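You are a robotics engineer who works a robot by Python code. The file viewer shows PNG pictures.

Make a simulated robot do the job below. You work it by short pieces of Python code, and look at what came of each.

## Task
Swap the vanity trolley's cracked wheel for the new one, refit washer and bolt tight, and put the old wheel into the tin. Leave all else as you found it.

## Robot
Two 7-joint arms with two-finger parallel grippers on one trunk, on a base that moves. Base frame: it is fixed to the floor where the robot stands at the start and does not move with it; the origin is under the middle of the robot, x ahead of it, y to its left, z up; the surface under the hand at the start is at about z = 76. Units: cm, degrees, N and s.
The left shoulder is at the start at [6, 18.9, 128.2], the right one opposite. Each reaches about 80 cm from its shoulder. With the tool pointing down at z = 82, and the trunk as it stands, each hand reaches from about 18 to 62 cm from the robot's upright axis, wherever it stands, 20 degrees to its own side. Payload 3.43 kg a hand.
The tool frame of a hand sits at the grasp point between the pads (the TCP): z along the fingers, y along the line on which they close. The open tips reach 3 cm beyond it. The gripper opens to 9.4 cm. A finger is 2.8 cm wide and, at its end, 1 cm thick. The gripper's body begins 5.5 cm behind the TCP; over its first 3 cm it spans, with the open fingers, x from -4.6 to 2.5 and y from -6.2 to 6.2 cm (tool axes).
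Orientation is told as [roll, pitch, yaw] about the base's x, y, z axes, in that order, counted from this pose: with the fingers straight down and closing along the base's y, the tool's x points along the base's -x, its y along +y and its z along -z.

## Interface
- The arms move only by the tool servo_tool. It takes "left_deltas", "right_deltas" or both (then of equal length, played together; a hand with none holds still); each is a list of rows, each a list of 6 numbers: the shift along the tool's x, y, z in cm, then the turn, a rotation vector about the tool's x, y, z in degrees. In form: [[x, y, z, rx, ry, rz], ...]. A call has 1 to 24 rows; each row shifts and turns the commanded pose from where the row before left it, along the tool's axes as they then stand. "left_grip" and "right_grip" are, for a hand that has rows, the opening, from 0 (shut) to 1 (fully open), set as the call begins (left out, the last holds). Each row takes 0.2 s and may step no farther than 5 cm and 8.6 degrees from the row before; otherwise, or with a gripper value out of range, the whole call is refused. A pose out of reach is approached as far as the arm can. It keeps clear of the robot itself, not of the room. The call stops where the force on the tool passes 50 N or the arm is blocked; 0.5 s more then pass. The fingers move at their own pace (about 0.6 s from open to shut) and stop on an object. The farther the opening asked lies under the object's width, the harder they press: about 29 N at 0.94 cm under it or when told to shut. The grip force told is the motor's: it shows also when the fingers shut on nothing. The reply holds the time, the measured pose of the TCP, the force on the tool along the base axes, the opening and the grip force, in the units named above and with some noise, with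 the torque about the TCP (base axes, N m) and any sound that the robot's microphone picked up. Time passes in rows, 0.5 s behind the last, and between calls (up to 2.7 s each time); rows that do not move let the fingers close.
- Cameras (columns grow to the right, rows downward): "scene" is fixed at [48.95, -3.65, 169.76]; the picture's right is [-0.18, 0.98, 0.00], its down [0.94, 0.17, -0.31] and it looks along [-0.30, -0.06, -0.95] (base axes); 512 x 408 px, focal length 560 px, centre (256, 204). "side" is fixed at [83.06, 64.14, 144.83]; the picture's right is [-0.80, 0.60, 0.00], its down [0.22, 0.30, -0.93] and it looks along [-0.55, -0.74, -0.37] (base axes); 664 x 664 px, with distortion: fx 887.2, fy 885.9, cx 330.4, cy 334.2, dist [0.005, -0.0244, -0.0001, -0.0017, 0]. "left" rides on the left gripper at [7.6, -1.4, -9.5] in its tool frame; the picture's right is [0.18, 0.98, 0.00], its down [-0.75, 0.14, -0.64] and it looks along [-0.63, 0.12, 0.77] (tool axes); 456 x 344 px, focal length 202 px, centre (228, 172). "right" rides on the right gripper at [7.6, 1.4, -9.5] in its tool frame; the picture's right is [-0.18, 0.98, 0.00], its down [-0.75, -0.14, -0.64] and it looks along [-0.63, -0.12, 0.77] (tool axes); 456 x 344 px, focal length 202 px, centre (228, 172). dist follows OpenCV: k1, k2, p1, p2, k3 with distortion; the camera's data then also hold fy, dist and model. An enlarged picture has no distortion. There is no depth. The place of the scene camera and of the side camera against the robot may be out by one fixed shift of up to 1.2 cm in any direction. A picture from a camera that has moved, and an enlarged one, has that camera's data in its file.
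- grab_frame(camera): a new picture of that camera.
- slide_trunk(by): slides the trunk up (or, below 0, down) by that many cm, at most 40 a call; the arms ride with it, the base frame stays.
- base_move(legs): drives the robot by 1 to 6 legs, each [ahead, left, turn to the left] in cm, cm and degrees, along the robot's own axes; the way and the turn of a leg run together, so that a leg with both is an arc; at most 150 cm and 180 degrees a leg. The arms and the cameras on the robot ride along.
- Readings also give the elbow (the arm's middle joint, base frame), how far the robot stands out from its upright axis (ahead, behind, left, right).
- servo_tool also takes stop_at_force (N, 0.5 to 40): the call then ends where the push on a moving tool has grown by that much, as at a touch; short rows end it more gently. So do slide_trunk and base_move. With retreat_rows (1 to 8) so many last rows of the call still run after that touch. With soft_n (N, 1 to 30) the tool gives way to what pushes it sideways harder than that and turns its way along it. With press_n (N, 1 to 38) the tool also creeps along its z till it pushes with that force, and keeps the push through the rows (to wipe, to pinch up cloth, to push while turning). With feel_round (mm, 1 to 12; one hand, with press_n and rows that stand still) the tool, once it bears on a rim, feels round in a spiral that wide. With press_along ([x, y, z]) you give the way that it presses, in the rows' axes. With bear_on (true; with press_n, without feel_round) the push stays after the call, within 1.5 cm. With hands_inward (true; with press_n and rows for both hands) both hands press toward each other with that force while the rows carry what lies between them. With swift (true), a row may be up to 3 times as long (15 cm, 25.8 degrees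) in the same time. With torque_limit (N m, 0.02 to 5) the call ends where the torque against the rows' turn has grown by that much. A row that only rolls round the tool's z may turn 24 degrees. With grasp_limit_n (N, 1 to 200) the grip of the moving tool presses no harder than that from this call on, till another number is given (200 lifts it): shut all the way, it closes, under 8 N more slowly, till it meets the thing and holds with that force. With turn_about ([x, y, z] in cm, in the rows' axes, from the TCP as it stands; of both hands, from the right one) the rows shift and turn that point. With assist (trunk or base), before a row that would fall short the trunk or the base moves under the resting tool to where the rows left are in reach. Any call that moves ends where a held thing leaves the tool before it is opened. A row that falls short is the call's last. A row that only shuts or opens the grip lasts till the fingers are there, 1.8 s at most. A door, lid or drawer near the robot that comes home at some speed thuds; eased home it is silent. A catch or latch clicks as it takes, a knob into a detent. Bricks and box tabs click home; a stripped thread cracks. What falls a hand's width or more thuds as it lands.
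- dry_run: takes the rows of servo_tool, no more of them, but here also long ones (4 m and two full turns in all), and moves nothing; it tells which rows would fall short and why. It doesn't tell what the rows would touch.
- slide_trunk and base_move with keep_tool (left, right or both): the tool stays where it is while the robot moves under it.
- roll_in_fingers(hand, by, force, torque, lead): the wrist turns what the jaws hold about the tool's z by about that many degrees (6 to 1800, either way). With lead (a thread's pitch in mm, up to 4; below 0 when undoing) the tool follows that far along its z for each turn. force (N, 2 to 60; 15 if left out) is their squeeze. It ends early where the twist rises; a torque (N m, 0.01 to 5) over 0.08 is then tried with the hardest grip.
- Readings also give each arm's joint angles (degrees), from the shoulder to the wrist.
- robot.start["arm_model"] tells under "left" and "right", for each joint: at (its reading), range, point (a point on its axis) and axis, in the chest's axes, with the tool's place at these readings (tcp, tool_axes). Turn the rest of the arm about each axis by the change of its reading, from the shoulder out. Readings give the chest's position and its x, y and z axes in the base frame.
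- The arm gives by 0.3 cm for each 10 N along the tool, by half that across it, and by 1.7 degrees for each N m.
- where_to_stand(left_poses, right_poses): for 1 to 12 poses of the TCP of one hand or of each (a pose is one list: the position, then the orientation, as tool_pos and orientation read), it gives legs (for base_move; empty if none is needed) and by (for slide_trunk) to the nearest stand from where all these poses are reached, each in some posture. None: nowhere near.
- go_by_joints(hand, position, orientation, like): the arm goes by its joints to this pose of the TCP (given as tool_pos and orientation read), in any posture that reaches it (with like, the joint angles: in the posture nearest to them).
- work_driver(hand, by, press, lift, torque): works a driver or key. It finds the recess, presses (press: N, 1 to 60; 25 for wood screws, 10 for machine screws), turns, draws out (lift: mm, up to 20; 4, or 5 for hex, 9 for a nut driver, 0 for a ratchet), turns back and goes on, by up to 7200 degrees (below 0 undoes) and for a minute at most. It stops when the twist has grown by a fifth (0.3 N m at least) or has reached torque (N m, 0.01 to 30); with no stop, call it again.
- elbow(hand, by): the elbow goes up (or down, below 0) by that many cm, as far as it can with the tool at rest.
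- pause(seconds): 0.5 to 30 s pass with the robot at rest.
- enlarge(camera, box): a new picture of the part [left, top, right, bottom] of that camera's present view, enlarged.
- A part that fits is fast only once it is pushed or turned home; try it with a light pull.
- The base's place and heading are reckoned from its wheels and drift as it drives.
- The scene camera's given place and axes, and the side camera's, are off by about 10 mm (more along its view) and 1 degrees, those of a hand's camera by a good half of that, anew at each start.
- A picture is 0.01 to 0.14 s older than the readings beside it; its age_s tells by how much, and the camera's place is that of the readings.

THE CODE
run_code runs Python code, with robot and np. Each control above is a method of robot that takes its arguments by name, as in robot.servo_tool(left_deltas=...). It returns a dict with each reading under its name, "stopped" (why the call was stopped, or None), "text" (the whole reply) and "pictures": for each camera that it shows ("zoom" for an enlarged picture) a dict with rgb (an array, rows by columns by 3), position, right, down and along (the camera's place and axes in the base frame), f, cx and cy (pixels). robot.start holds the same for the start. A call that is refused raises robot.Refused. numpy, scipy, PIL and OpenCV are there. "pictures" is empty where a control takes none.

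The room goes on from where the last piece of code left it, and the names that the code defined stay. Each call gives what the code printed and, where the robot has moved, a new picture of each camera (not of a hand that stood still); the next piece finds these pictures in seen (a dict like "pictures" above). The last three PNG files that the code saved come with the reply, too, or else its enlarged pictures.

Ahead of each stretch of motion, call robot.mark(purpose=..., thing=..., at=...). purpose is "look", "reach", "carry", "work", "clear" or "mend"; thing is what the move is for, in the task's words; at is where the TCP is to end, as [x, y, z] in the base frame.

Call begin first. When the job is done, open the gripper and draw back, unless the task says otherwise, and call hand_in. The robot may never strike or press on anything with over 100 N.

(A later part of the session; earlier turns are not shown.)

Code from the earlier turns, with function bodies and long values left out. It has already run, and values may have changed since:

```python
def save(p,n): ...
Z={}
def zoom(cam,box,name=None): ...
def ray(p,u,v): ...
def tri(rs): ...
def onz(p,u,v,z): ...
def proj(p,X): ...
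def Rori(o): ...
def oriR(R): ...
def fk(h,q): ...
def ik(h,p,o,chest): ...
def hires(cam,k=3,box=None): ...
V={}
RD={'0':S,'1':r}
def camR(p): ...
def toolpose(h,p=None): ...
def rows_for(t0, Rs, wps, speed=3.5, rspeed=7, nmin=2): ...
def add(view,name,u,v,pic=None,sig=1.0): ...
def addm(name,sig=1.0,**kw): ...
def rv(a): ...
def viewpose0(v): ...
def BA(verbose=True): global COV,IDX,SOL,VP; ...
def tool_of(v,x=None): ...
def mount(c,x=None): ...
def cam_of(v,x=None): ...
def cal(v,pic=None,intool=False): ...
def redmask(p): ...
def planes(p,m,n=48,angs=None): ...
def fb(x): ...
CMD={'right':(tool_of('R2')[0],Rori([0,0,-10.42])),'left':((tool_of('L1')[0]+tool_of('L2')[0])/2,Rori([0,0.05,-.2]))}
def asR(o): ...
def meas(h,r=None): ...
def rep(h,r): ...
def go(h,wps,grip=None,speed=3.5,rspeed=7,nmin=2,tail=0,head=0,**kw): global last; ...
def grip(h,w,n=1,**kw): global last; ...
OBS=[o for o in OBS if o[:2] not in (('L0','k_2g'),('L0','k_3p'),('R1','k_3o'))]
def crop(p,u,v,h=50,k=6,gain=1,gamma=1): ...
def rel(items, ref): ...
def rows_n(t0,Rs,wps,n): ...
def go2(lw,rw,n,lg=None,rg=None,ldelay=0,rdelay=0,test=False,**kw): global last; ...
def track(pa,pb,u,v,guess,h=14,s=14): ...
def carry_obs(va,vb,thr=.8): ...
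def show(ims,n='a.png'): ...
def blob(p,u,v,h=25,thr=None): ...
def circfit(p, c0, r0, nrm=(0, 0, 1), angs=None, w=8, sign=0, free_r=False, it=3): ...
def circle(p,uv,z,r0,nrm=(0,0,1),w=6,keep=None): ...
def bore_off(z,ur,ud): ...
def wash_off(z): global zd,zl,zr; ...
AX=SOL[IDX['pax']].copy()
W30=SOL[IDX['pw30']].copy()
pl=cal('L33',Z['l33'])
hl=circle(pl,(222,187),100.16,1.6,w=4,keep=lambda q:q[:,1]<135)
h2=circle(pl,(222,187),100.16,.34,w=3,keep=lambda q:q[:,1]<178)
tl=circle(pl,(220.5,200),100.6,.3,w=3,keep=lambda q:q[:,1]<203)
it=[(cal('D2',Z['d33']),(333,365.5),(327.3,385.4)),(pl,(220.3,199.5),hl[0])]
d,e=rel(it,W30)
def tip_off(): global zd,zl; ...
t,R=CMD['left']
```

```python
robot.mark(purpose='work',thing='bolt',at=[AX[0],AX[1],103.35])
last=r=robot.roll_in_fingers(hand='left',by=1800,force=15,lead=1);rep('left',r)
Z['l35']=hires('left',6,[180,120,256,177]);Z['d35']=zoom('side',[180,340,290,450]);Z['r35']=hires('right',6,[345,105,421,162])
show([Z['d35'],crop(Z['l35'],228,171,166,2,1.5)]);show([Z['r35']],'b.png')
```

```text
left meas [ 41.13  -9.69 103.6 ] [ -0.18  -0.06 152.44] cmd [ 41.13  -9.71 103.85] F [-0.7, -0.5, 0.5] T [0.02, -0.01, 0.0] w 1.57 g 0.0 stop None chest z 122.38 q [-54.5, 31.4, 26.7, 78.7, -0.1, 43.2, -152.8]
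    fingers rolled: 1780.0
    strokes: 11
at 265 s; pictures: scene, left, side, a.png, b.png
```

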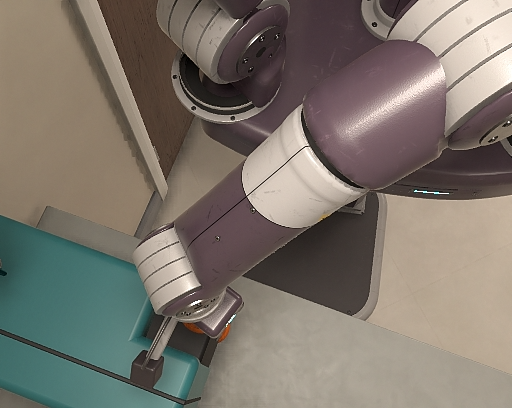

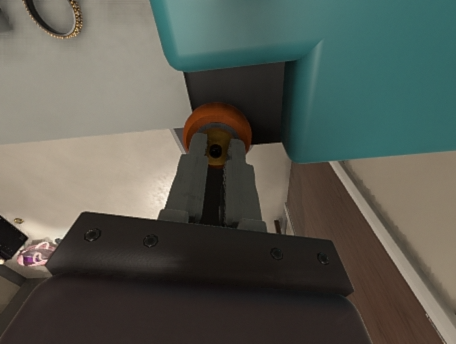

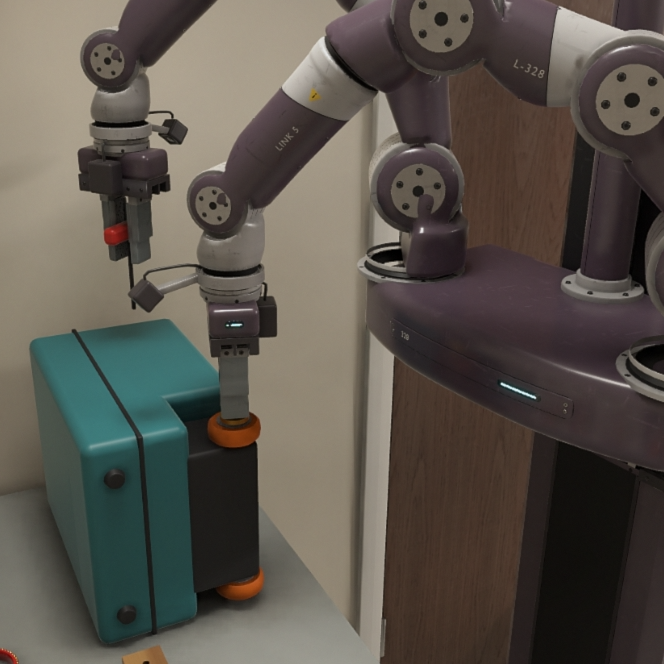

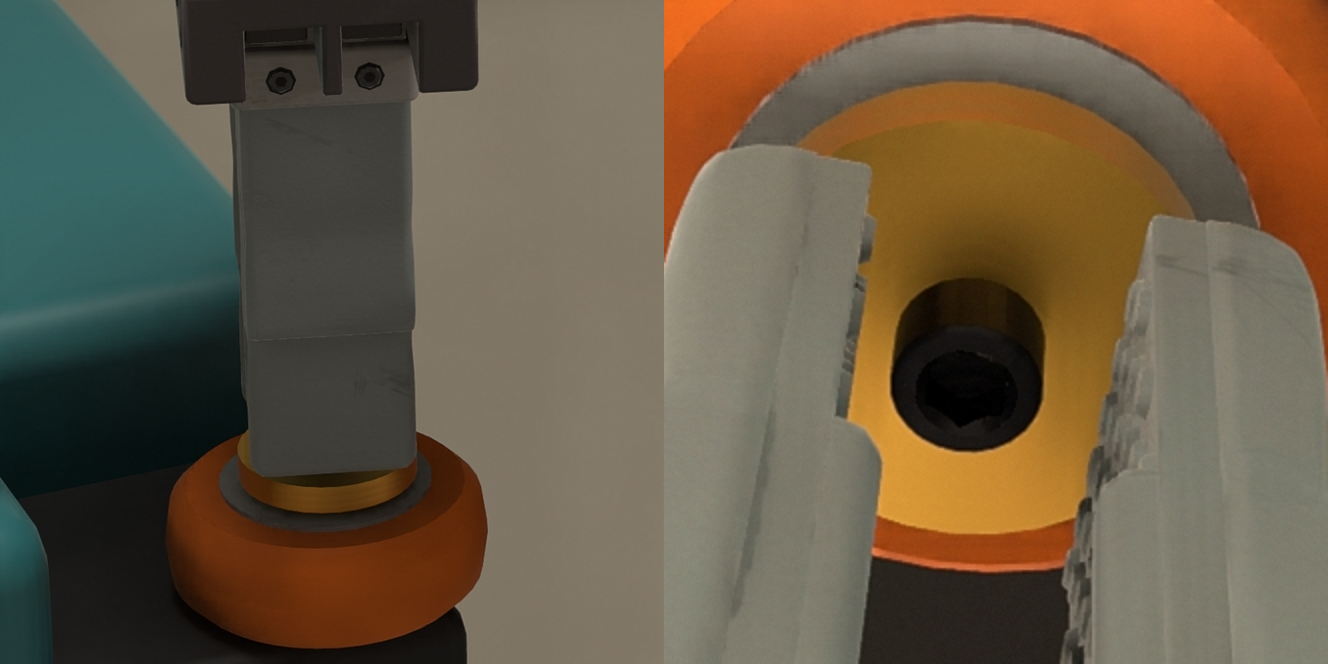

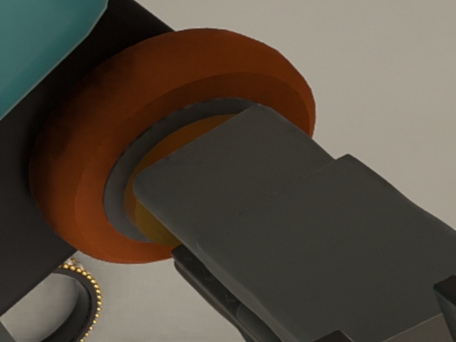

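```python
RD['35']=r;V['L35']=robot.grab_frame(camera='left')['pictures']['left'];pl=cal('L35',Z['l35'])
w=circle(pl,proj(pl,W30),100.16,1.6,w=8,keep=lambda q:(q[:,0]>170)&(q[:,0]<260)|(q[:,1]<100)&(q[:,0]>170));c=onz(pl,*w[0],100.16)
print(w,[ (h,proj(pl,c+[0,0,h])) for h in (.6,.7,.8,1.1)],'seen',62+(967-664)/2,5+389/2)
CMD['left']=meas('left');CMD['right']=(tool_of('R6')[0]+[.05,0,.05],tool_of('R6')[1]);print(meas('right')[0],CMD['right'][0])
t,R=CMD['left'];n=24
lr=rows_n(t,R,[(t+[0,0,2.2],asR(168)),(np.array([43,11,115.]),asR(-58))],n)
RT=(np.array([AX[0]+.03,AX[1],111.45]),asR(2))
rr=[[0]*6]*7+rows_n(*CMD['right'],[(np.array([41.3,-13,113.3]),asR(5)),RT],17)
def trace(h,rows):
    t,R=CMD[h];o=[]
    for x in rows: t=t+R@np.array(x[:3]);R=R@rv(x[3:]);o.append(t)
    return np.array(o)
gap=np.linalg.norm((trace('left',lr)-trace('right',rr))[:,:2],axis=1);print(gap.min())
assert gap.min()>17
robot.mark(purpose='carry',thing='hex key',at=list(RT[0]))
last=r=robot.servo_tool(left_deltas=lr,right_deltas=rr,left_grip=3/9.4)
CMD['left']=(np.array([43,11,115.]),asR(-58));CMD['right']=RT;rep('left',r);rep('right',r)
RD['36']=r;V['L36']=hires('left');V['R36']=hires('right')
q=proj(cal('L36'),AX+[0,0,1.5])/3;bx=[int(q[0])-38,int(q[1])-28,int(q[0])+38,int(q[1])+29];print(bx)
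Z['l36']=hires('left',6,bx);Z['d36']=zoom('side',[180,340,290,450]);Z['r36']=hires('right',6,[170,70,270,160])
show([Z['d36'],Z['d4']]);show([Z['l36'],Z['r36']],'b.png')
```

```text
(array([215.844, 175.345]), np.float64(1.606), 0.12) [(0.6, array([213.601, 201.019])), (0.7, array([213.214, 205.449])), (0.8, array([212.823, 209.923])), (1.1, array([211.626, 223.621]))] seen 213.5 199.5
[ 41.811 -32.198 114.931] [ 41.817 -32.119 115.052]
19.186185342815506
left meas [ 42.89  10.89 114.83] [ -0.2   -0.25 -57.69] cmd [ 43.  11. 115.] F [0.2, 0.9, -0.6] T [0.01, -0.01, 0.01] w 2.98 g 0.0 stop None chest z 122.69 q [-29.5, -2.0, 28.0, 106.8, 0.4, 47.0, -28.3]
    left joints allow a turn about the tool's z of: [140.0, -200.0]
    right joints allow a turn about the tool's z of: [170.0, -170.0]
right meas [ 41.18  -9.65 111.21] [-0.17  0.18  2.04] cmd [ 41.19  -9.67 111.45] F [-0.4, -0.4, -1.1] T [-0.02, 0.02, -0.03] w 2.05 g 29.0 stop None chest z 122.69 q [-3.1, -3.2, 23.5, 124.9, -0.2, 34.9, 1.0]
    left joints allow a turn about the tool's z of: [140.0, -200.0]
    right joints allow a turn about the tool's z of: [170.0, -170.0]
[89, 157, 165, 214]
at 271 s; pictures: scene, right, left, side, a.png, b.png
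```

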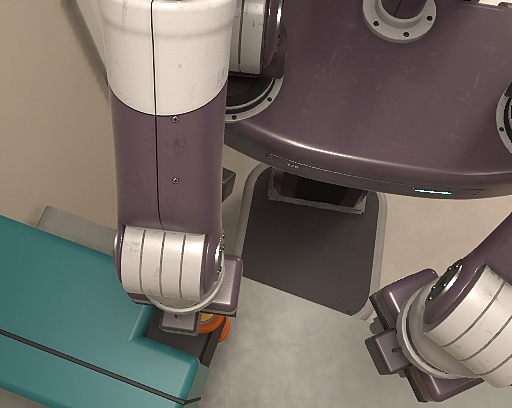

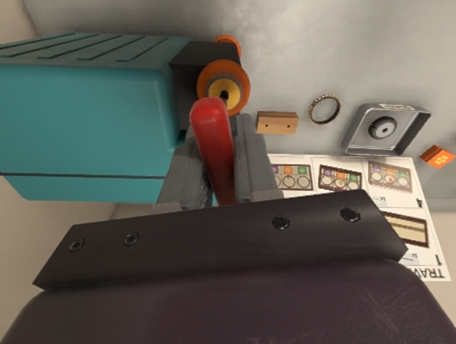

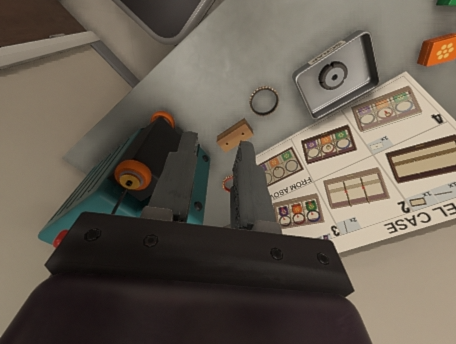

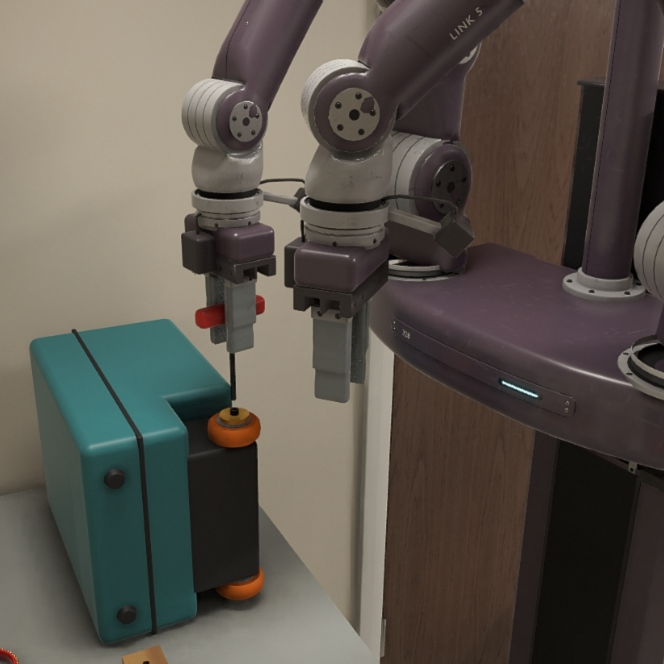

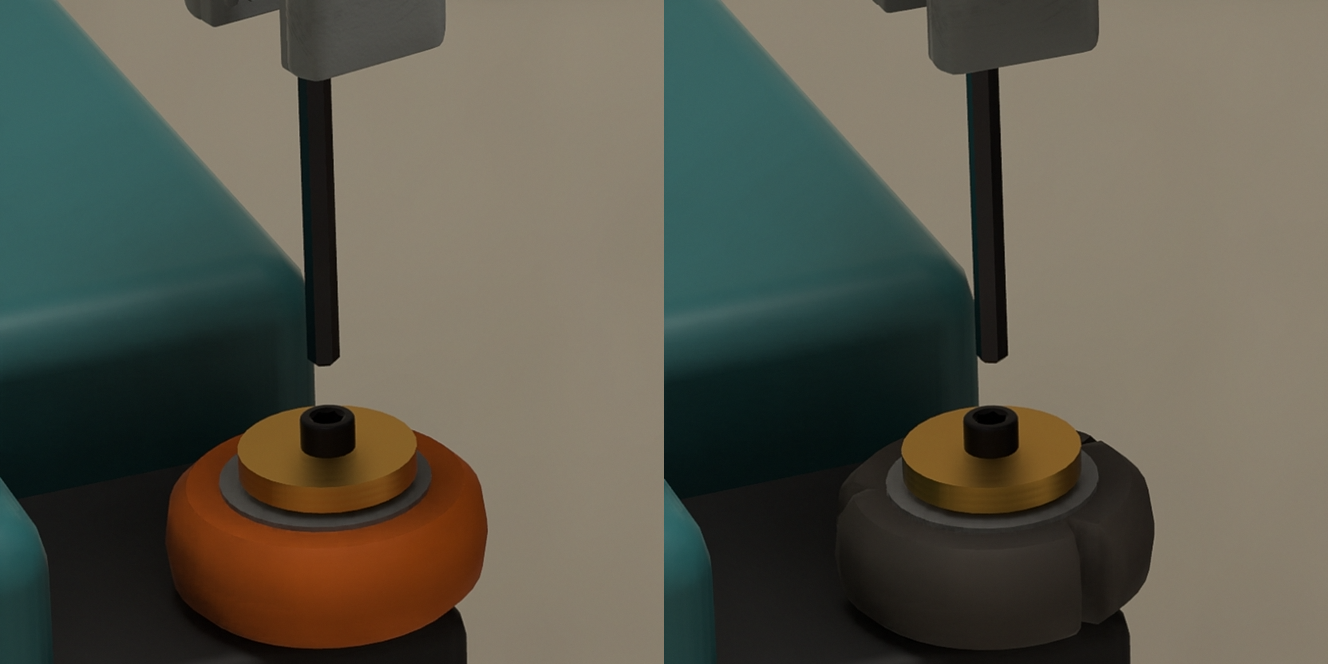

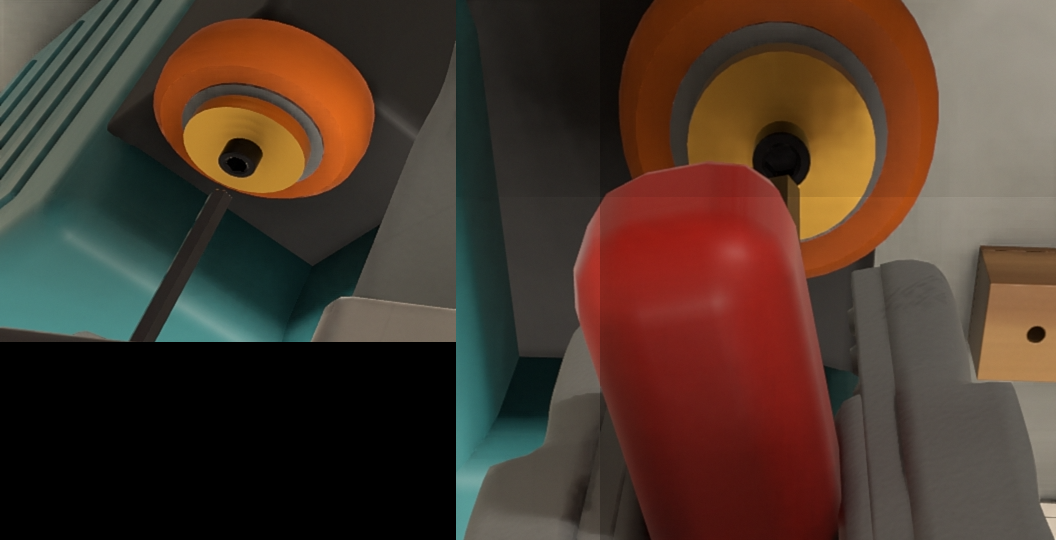

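```python
BOLT=SOL[IDX['pbolt']].copy()
it=[(cal('D2',Z['d36']),(323.5,360),(327.5,415.3)),(cal('L36',Z['l36']),(220,196),(237,164)),(cal('R36',Z['r36']),(329.5,187),(325,160))]
d,e=rel(it,BOLT);print(d,e)
assert np.abs(d[:2]).max()<.3
t,R=CMD['right'];DRV=t+[-d[0]*.8,-d[1]*.8,-(d[2]-.5)]
robot.mark(purpose='work',thing='bolt',at=list(DRV-[0,0,.9]))
go('right',[(DRV,R)])
last=r=robot.work_driver(hand='right',by=360,press=10,lift=5,torque=1.0)
print(r['text'])
Z['d37']=zoom('side',[180,340,290,450]);Z['l37']=hires('left',6,bx);Z['r37']=hires('right',6,[170,70,270,160])
show([Z['d37'],Z['d36']]);show([Z['l37'],Z['r37']],'b.png')
```

```text
[0.037 0.042 1.179] [0.05, 0.06, 0.05]
right meas [ 41.09  -9.81 110.67] [-0.15  0.18  2.06] cmd [ 41.16  -9.7  110.77] F [0.3, 0.1, -0.8] T [0.02, 0.01, -0.02] w 2.05 g 28.6 stop None chest z 122.69 q [-3.0, -2.7, 24.3, 125.1, -0.2, 33.4, 0.9]
    right joints allow a turn about the tool's z of: [170.0, -170.0]
time: 286.1
left_tool_pos: [42.95, 11.0, 114.92]
left_orientation: [-0.2, -0.4, -57.6]
left_contact_force: [0.3, 1.1, -1.1]
left_torque: [0.03, 0.02, 0.0]
left_gripper_width: 2.98
left_grip_force: 0.1
left_joint angles: [-29.4, -2.0, 27.9, 106.7, 0.4, 47.2, -28.4]
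left_elbow: [23.39, 22.32, 151.19]
right_tool_pos: [41.16, -9.7, 109.85]
right_orientation: [-0.2, 0.0, -80.8]
right_contact_force: [-1.5, 1.0, -1.5]
right_torque: [0.08, 0.07, 0.08]
right_gripper_width: 2.05
right_grip_force: 29.2
right_joint angles: [-3.0, -1.8, 25.3, 125.0, 0.0, 31.5, 83.5]
right_elbow: [24.09, -10.61, 151.62]
trunk travel left (down, up): [-79.9, 19.1]
robot x, y, heading: [9.2, 8.3, -0.5]
stands out: [39.1, 25.8, 27.8, 26.5]
chest position: [9.31, 7.95, 122.67]
chest axes: [[1.0, -0.0044, -0.0007], [0.0044, 1.0, 0.0004], [0.0007, -0.0004, 1.0]]
turned: 35.0
stopped: the grip bears no more twist
at 286 s; pictures: scene, right, side, a.png, b.png
```

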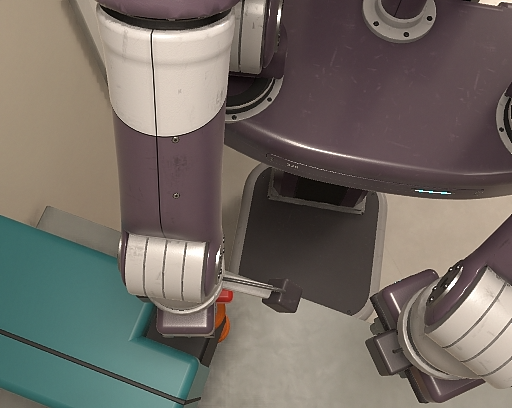

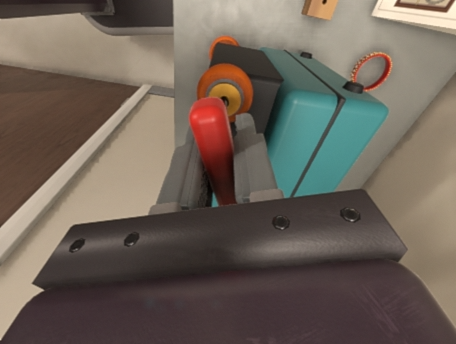

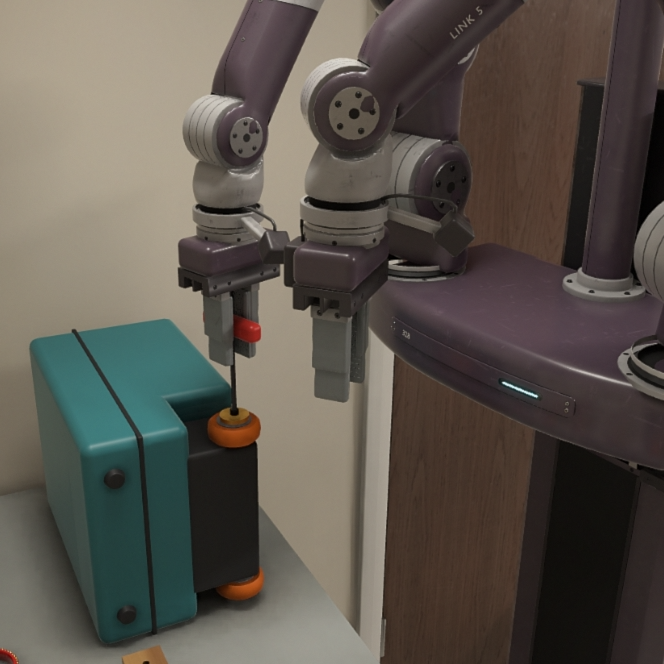

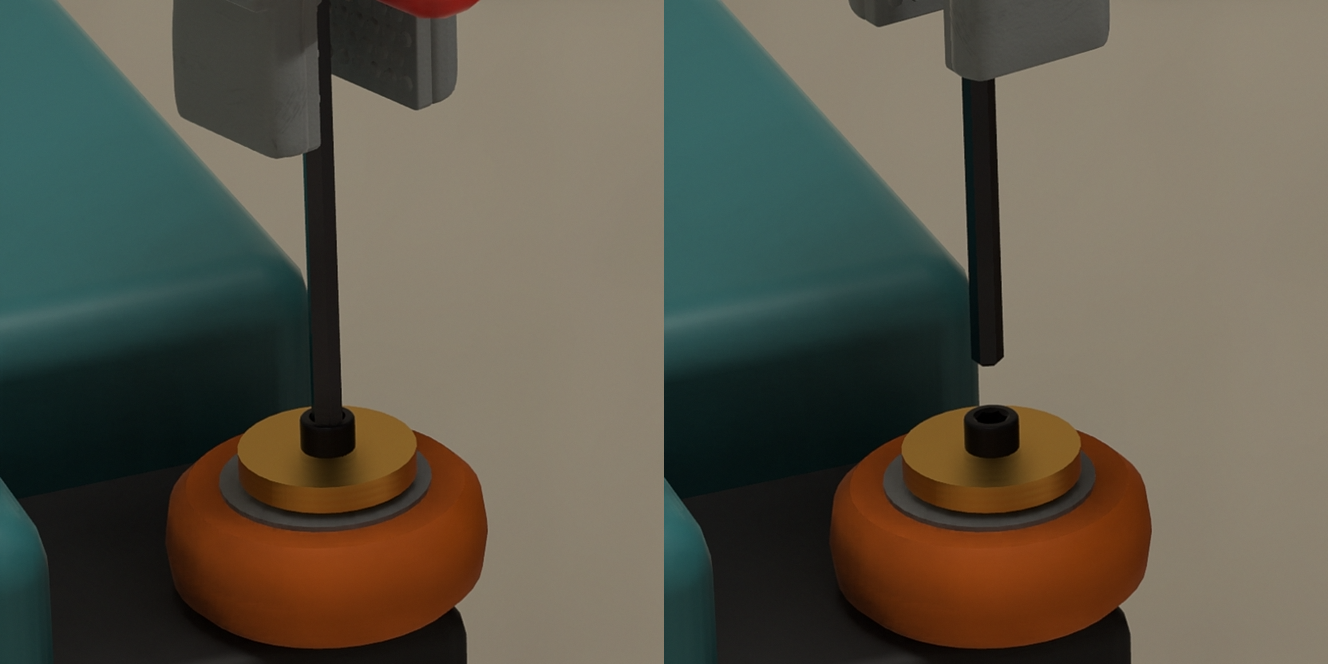

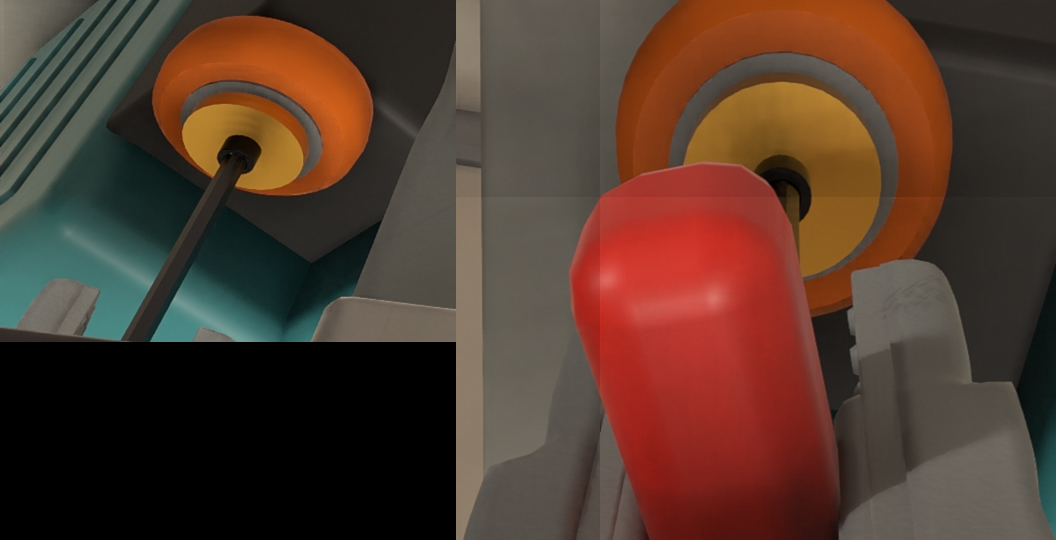

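```python
robot.mark(purpose='work',thing='bolt',at=[41.16,-9.7,109.85])
last=r=robot.servo_tool(right_deltas=[[0,0,0.005,0,0,1.0]]*10,torque_limit=0.8);rep('right',r)
Z['d38']=zoom('side',[180,340,290,450]);Z['r38']=hires('right',6,[170,70,270,160])
show([Z['d38'],Z['r38']])
```

```text
right meas [ 41.17  -9.63 109.86] [  0.14  -0.24 -89.25] cmd [ 41.16  -9.7  110.77] F [0.3, 0.3, 4.0] T [0.03, 0.04, 0.78] w 2.08 g 29.0 stop None chest z 122.69 q [-3.2, -2.0, 25.4, 125.2, -0.5, 31.2, 92.6]
    right joints allow a turn about the tool's z of: [80.0, -260.0]
at 289 s; pictures: scene, right, side, a.png
```

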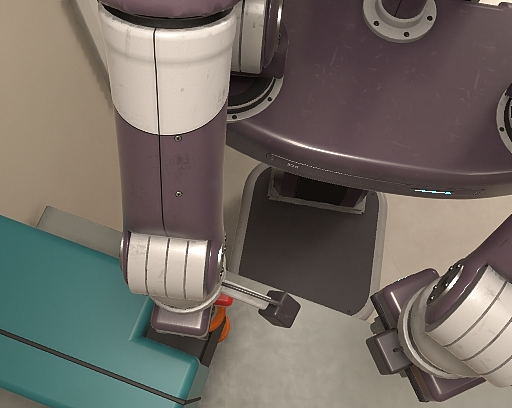

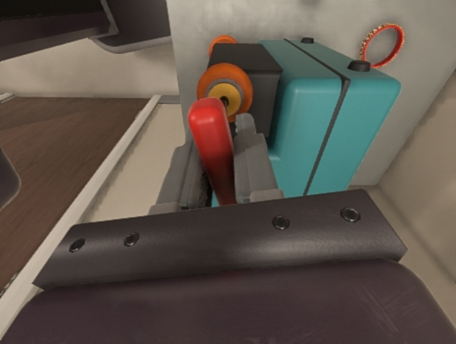

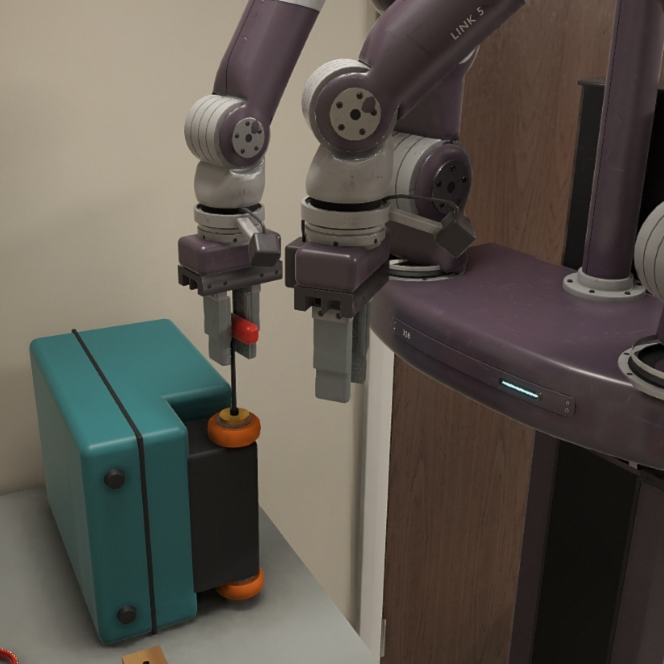

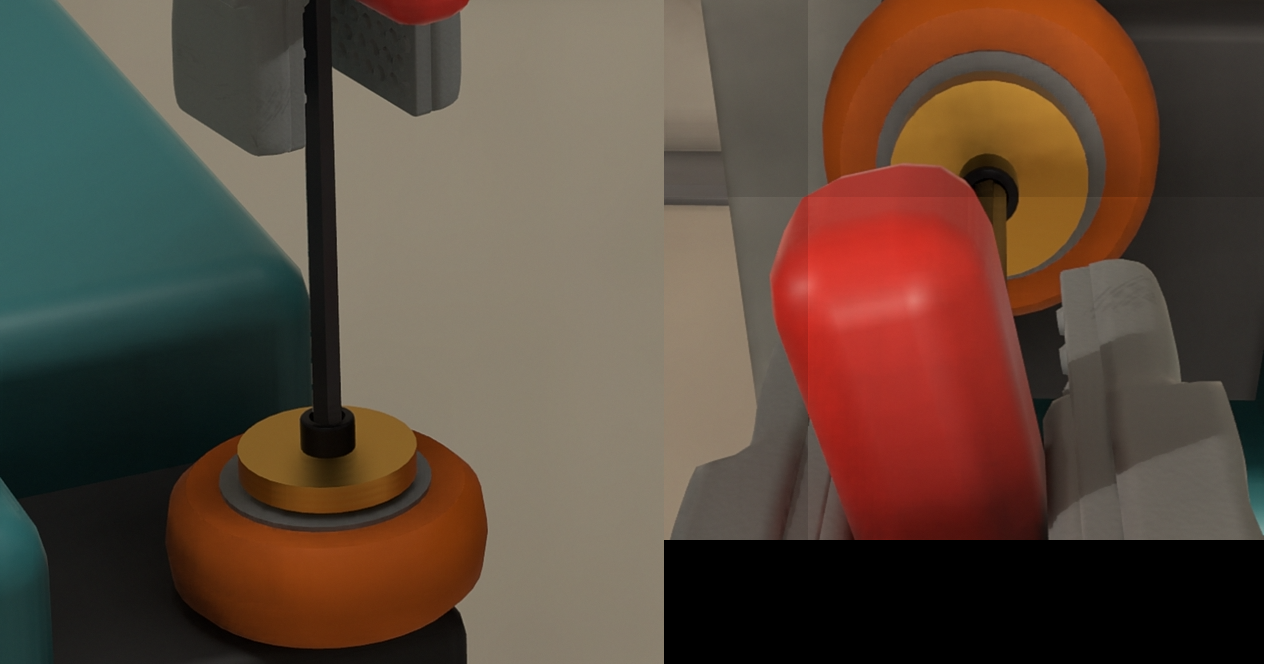

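```python
robot.mark(purpose='carry',thing='hex key',at=[57.41,2.2,85.9])
last=r=robot.servo_tool(right_deltas=[[0,0,0,0,0,-3.5],[0,0,-.05,0,0,-3.5],[0,0,-.2,0,0,-1],[0,0,-.4,0,0,0],[0,0,-.6,0,0,0],[0,0,-.7,0,0,0]],stop_at_force=15)
CMD['right']=meas('right');rep('right',r)
RD['39']=r;V['R39']=robot.grab_frame(camera='right')['pictures']['right'];V['L39']=robot.grab_frame(camera='left')['pictures']['left']
Z['d39']=zoom('side',[180,340,290,450]);Z['r39']=hires('right',6,[170,70,270,160]);Z['l39']=hires('left',6,bx)
if not r['stopped']:
    t,R=CMD['right'];H1=SOL[IDX['phole1']].copy();print(H1)
    RW=[([44,-8.5,113.3],-70),([52,-3.5,111.5],-38),([56.9,1.7,100],-10.42),([H1[0],H1[1],90],-10.42)];LW=[([39,24,117],-30)]
    lr=rows_n(*CMD['left'],[(np.array(LW[0][0],float),asR(-30))],9)+[[0]*6]*11
    rr=rows_n(t,R,[(np.array(p,float),asR(o)) for p,o in RW],20);assert len(rr)==20
    print(np.linalg.norm((trace('left',lr)-trace('right',rr))[:,:2],axis=1).min())
    last=r=robot.servo_tool(left_deltas=lr,right_deltas=rr)
    CMD['left']=(np.array([39,24,117.]),asR(-30));CMD['right']=(np.array(RW[-1][0]),asR(-10.42));rep('left',r);rep('right',r)
    RD['40']=r;V['R40']=hires('right');V['L40']=hires('left');Z['r40']=hires('right',6,[170,70,270,160])
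    show([Z['d39'],Z['r39']]);save(V['R40'],'b.png');save(V['L40'],'c.png')
```

```text
right meas [ 41.18  -9.77 111.59] [  0.11  -0.06 -82.42] cmd [ 41.18  -9.77 111.59] F [-1.0, 0.3, -0.2] T [-0.03, -0.02, 0.01] w 2.05 g 29.8 stop None chest z 122.69 q [-3.0, -3.7, 23.4, 125.0, -0.1, 35.1, 85.3]
    right joints allow a turn about the tool's z of: [80.0, -250.0]
[57.392  2.292 79.31 ]
21.344341383922345
left meas [ 38.8   23.9  116.94] [ -0.14  -0.16 -29.97] cmd [ 39.  24. 117.] F [1.0, -0.5, 0.1] T [0.04, 0.0, 0.01] w 2.98 g 0.1 stop None chest z 122.94 q [-6.8, -15.6, 24.0, 124.9, 0.2, 46.6, -23.0]
    left joints allow a turn about the tool's z of: [150.0, -190.0]
    right joints allow a turn about the tool's z of: [140.0, -200.0]
right meas [57.4   2.29 90.23] [  0.15  -0.19 -10.62] cmd [57.39  2.29 90.  ] F [-0.4, 0.0, -0.7] T [-0.01, -0.02, 0.01] w 2.05 g 28.9 stop None chest z 122.94 q [-17.5, 50.6, 27.0, 74.5, 0.1, 27.6, 27.8]
    left joints allow a turn about the tool's z of: [150.0, -190.0]
    right joints allow a turn about the tool's z of: [140.0, -200.0]
at 296 s; pictures: scene, right, left, side, a.png, b.png, c.png
```

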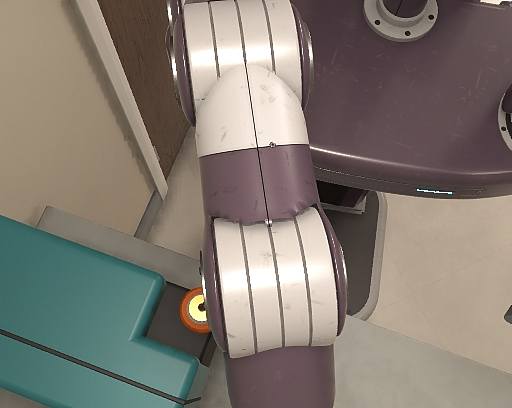

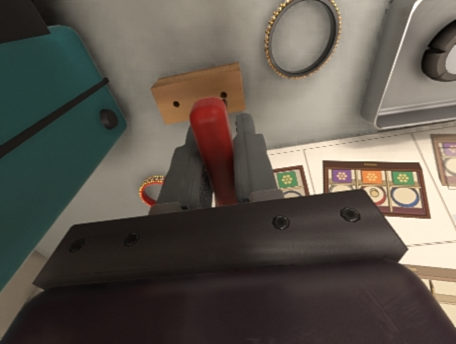

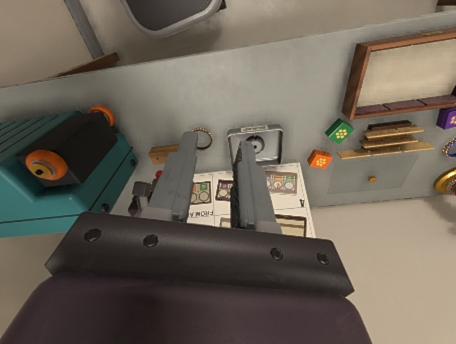

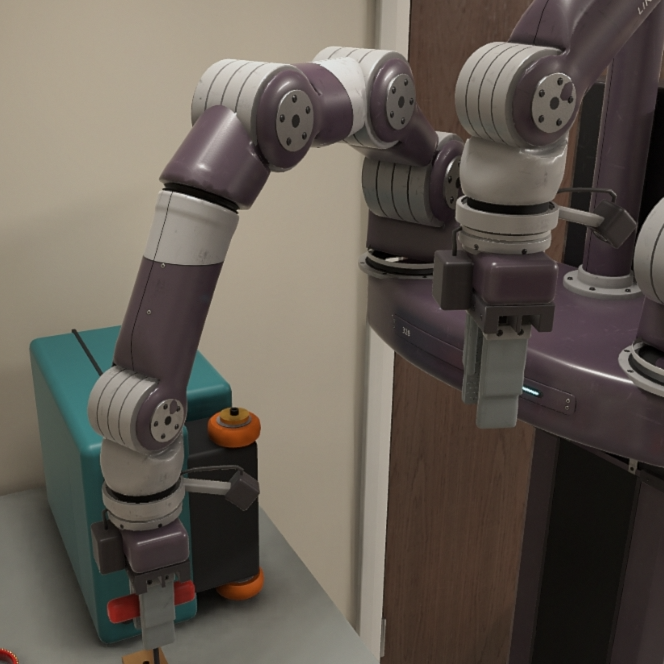

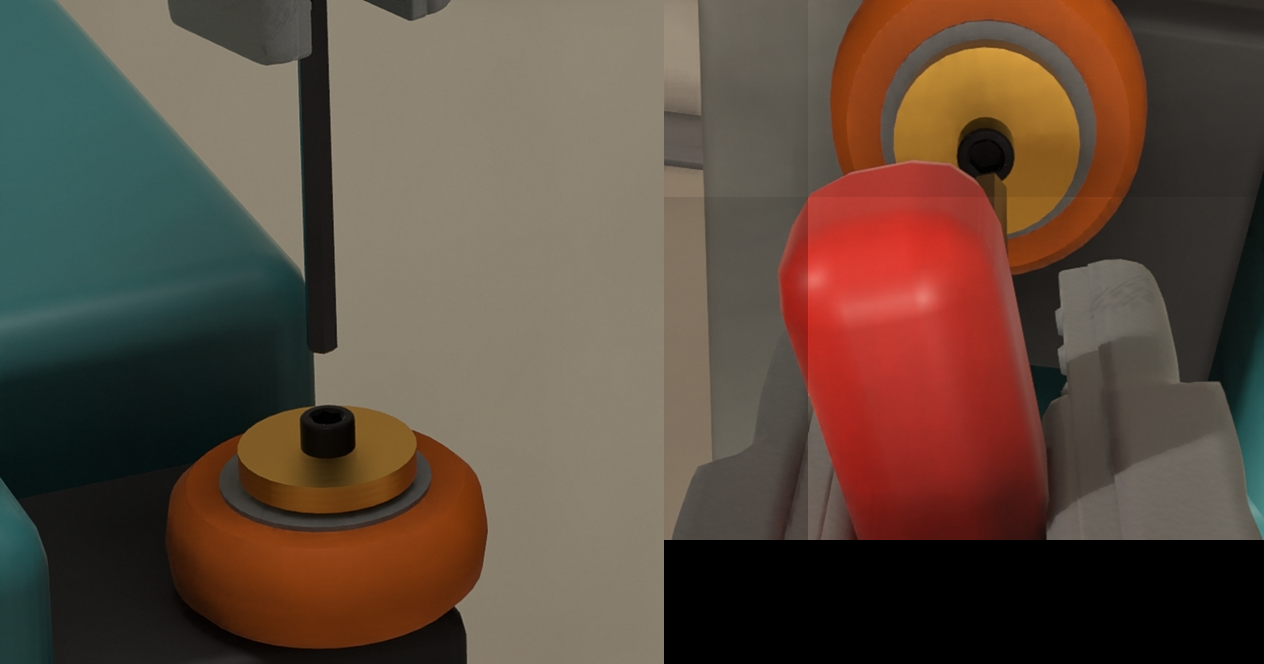

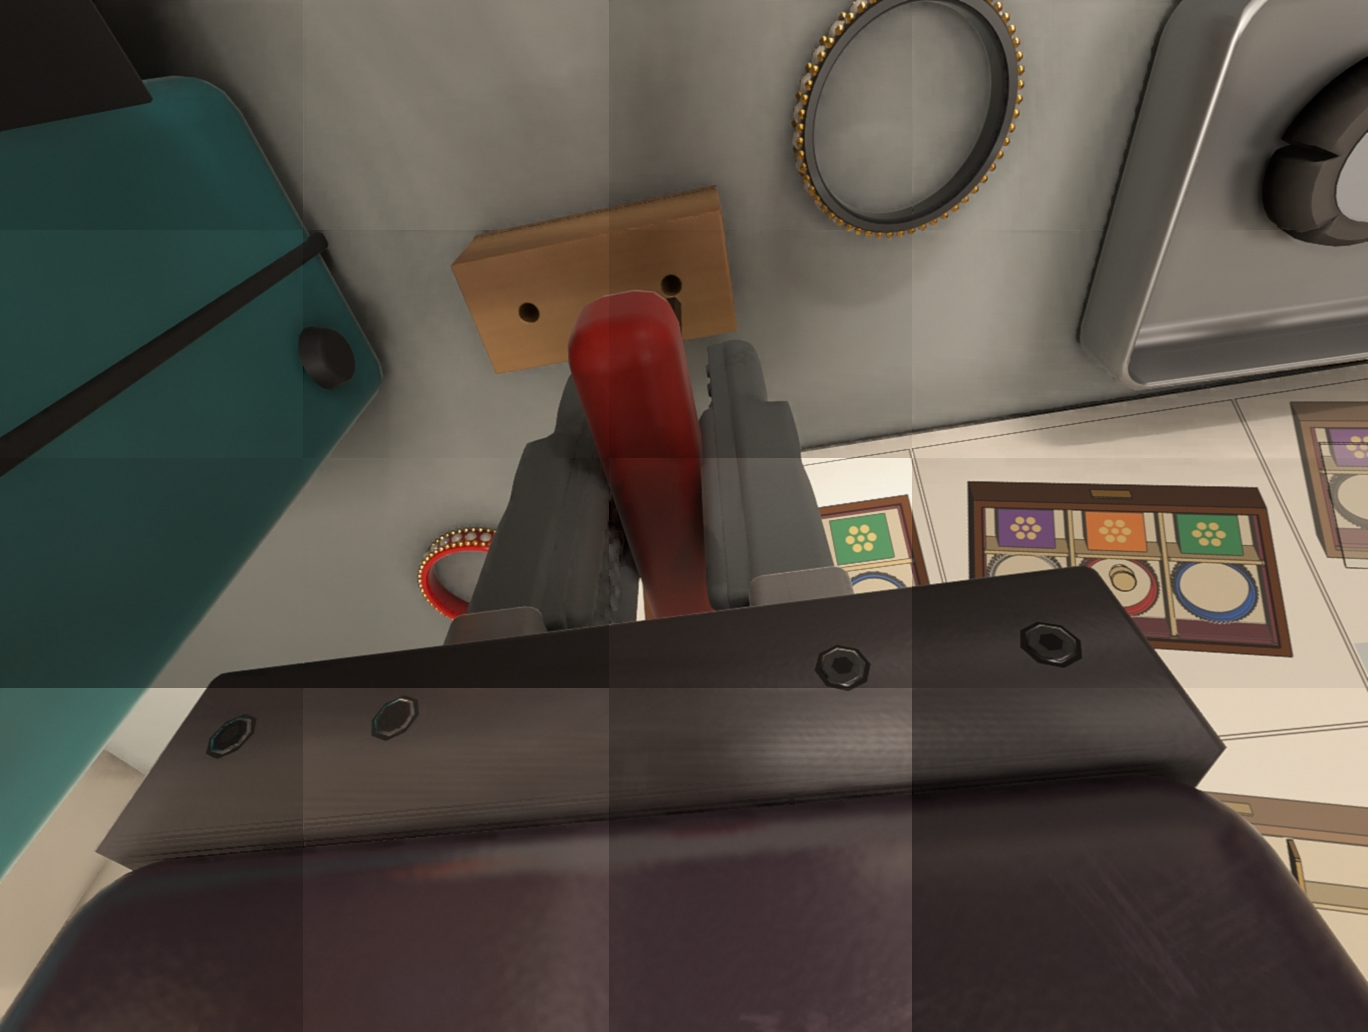

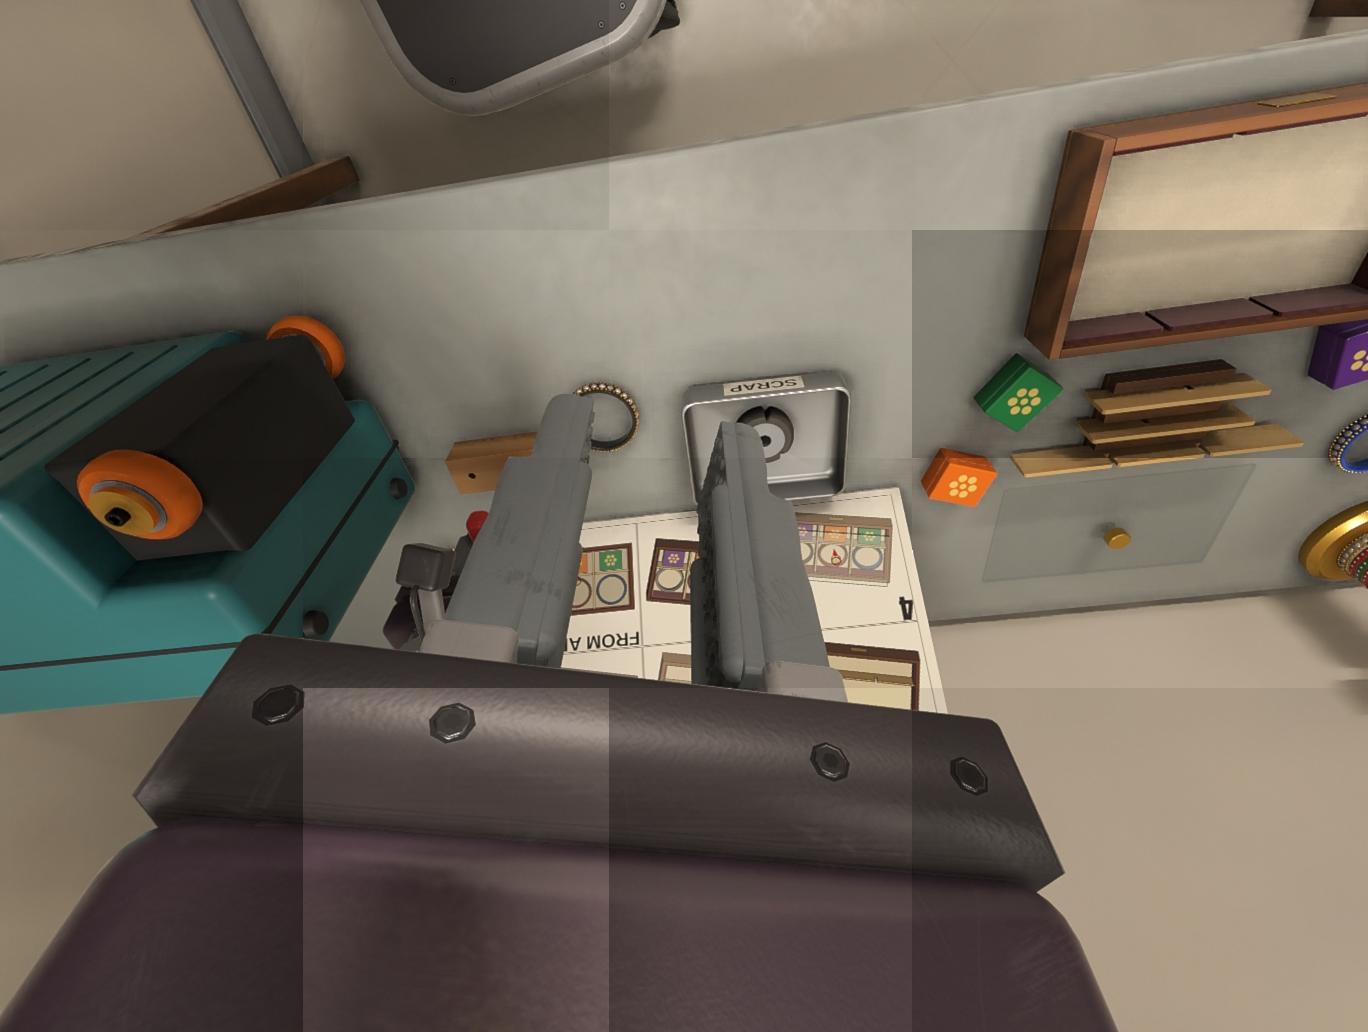

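```python
addm('hole2',R40=(529,312.5));addm('b_nl',1.5,R40=(451,265));addm('b_fl',1.5,R40=(497,373));addm('b_fr',1.5,R40=(736,331));addm('k_2p',R40=(1025,527));addm('k_2o',R40=(1114.5,531));addm('k_2g',R40=(1207.5,534))
h=circle(cal('R40',Z['r40']),(323,151),79.3,.36);print(h);add('R40','hole1',*h[0],Z['r40'],1.2)
add('R39','bolt',322,156,Z['r39'],1.5);add('R39','kt39',328,186.5,Z['r39'],1.5);add('D2','kt39',323,347.5,Z['d39'],1.5)
BA(['R40','R39','phole1','pkt39']);H1=SOL[IDX['phole1']].copy()
t,R=tool_of('R39');KT=R.T@(SOL[IDX['pkt39']]-t);t,R=tool_of('R40');ht=R.T@(H1-t);print('tip',KT,'hole',ht,'d',ht-KT)
Z['d40']=zoom('side',[100,554,210,664]);p=cal('D2',Z['d40']);print([proj(p,H1+[0,0,z]) for z in (3,4,5)],[proj(p,t+R@(KT-[0,0,z])) for z in (2,3,4)])
show([crop(Z['r40'],325,170,50,6,2),Z['d40']])
```

```text
(array([322.415, 151.266]), np.float64(0.353), 0.21)
rms 0.46263562431641825 [(('L0', 'k_2o'), array([-2.3, -1.3]))]
R39 [ 0.009  0.046 -0.017  0.009 -0.004  0.   ] +- [0.04 0.04 0.07 0.08 0.08 0.08]
R40 [ 0.054  0.01  -0.018 -0.011 -0.004  0.024] +- [0.03 0.03 0.04 0.07 0.08 0.06]
phole1 [57.372  2.288 79.33 ] +- [0.04 0.03 0.1 ]
pkt39 [ 41.236  -9.644 102.171] +- [0.04 0.05 0.1 ]
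tip [0.077 0.042 9.398] hole [ 0.118 -0.049 10.878] d [ 0.042 -0.091  1.48 ]
[array([354.301, 713.995]), array([350.605, 664.715]), array([346.875, 614.989])] [array([352.198, 694.404]), array([348.653, 644.716]), array([345.076, 594.582])]
at 296 s; pictures: a.png
```

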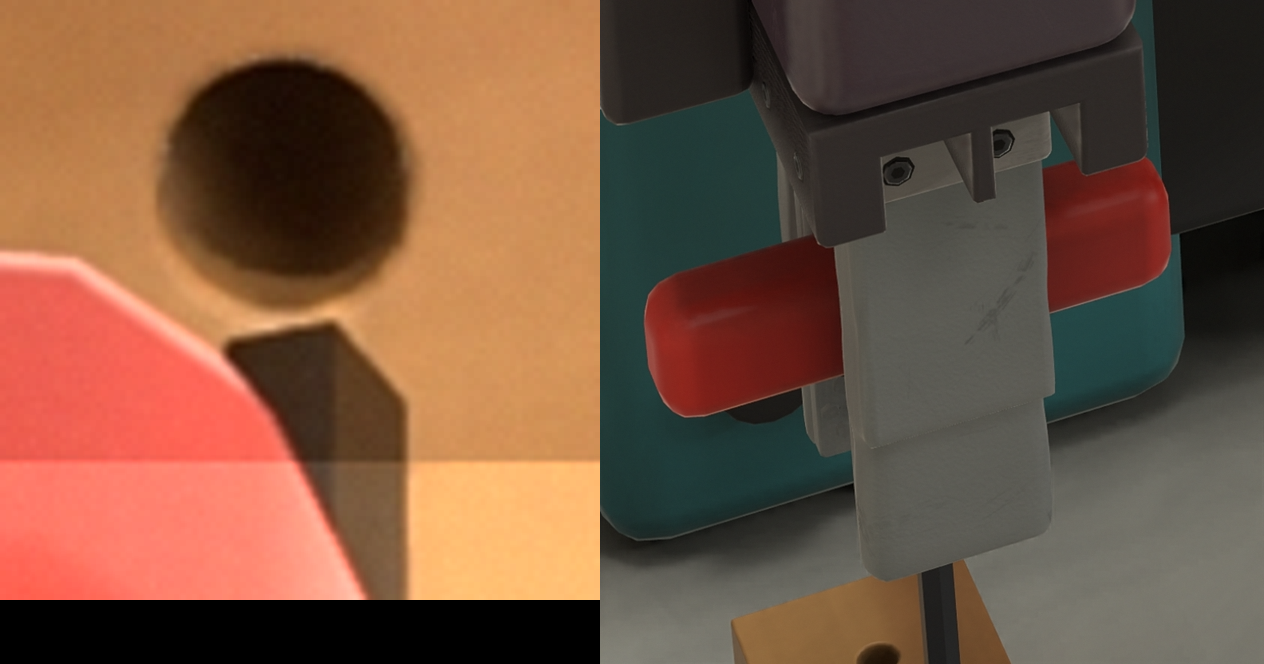

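```python
pt=cal('R40',Z['r40'],True);KT=onz(pt,325.2,191.7,9.45);print(KT,ht-KT)
t,R=CMD['right'];d=ht-KT
r=go('right',[(t+R@np.array([d[0]*.85,d[1]*.85,d[2]-.25]),R)],speed=.4,tail=1)
RD['41']=r;V['R41']=hires('right');Z['r41']=hires('right',6,[170,70,270,160]);print(carry_obs('R40','R41',.85))
OBS=[o for o in OBS if o[:2]!=('R41','hole1')]
BA(['R41']);t,R=tool_of('R41');print('left to go',R.T@(SOL[IDX['phole1']]-t)-KT)
show([crop(Z['r41'],325,180,50,6,2)])
```

```text
[-0.022 -0.017  9.45 ] [ 0.141 -0.032  1.428]
right meas [57.23  2.28 88.96] [  0.12  -0.13 -10.58] cmd [57.27  2.29 88.82] F [-0.4, -0.3, -0.9] T [0.01, 0.01, 0.03] w 2.05 g 29.6 stop None chest z 122.94 q [-17.5, 52.0, 27.5, 73.9, 0.1, 26.3, 27.8]
    right joints allow a turn about the tool's z of: [140.0, -200.0]
5
rms 0.46063280591047306 [(('L0', 'k_2o'), array([-2.3, -1.3]))]
R41 [ 0.027 -0.031  0.056 -0.001 -0.017  0.004] +- [0.04 0.04 0.04 0.07 0.08 0.07]
left to go [-0.057  0.058  0.24 ]
at 297 s; pictures: scene, right, side, a.png
```

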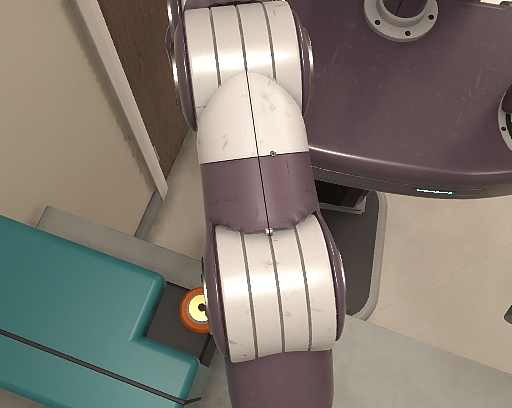

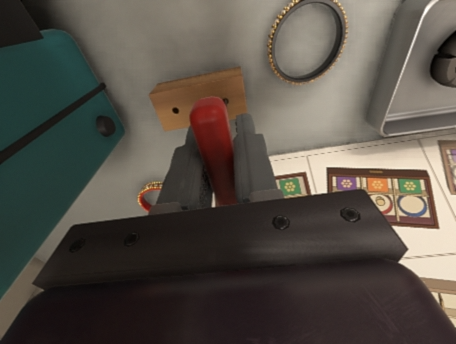

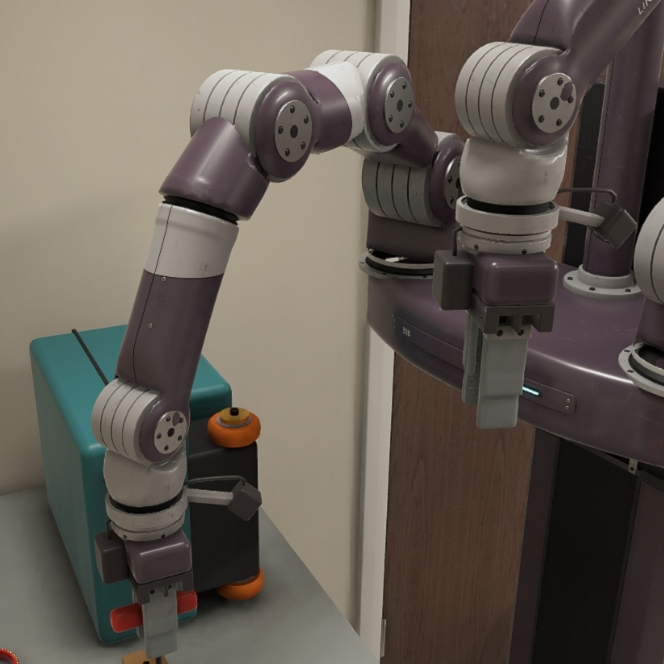

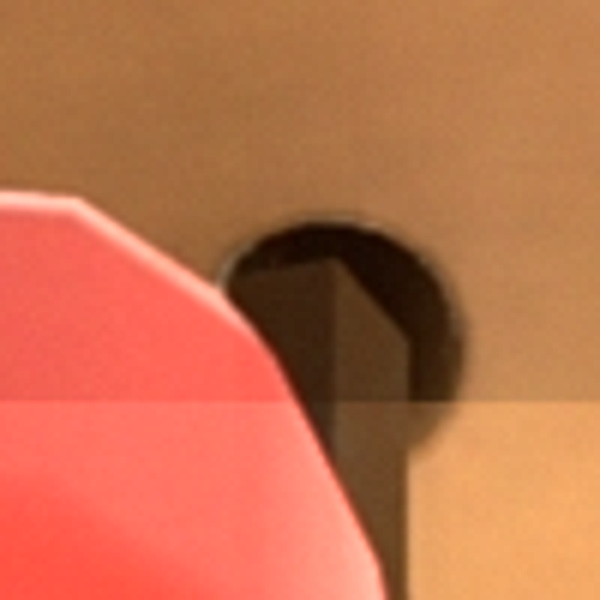

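```python
t,R=CMD['right'];a=t+R@np.array([-.035,.055,.08])
r=go('right',[(a,R),(a+[0,0,-3.4],R)],speed=.25,stop_at_force=5,soft_n=2)
Z['r42']=hires('right',6,[170,70,270,160]);Z['d42']=zoom('side',[100,554,210,664]);show([Z['d_keyheld'],Z['d42']])
```

```text
right meas [57.25  2.3  85.77] [  0.1   -0.1  -10.53] cmd [57.25  2.3  85.77] F [0.6, -0.2, 0.1] T [0.01, -0.02, -0.02] w 2.05 g 28.5 stop stopped in row 18 (right hand): the force on the tool changed by as much as was asked; the commanded pose now lies on the row's line, as far along as the tool got chest z 122.94 q [-17.6, 57.4, 27.5, 70.2, 0.1, 24.6, 27.9]
    right joints allow a turn about the tool's z of: [140.0, -200.0]
    stopped in row 18 (right hand): the force on the tool changed by as much as was asked; the commanded pose now lies on the row's line, as far along as the tool got
at 301 s; pictures: scene, right, side, a.png
```

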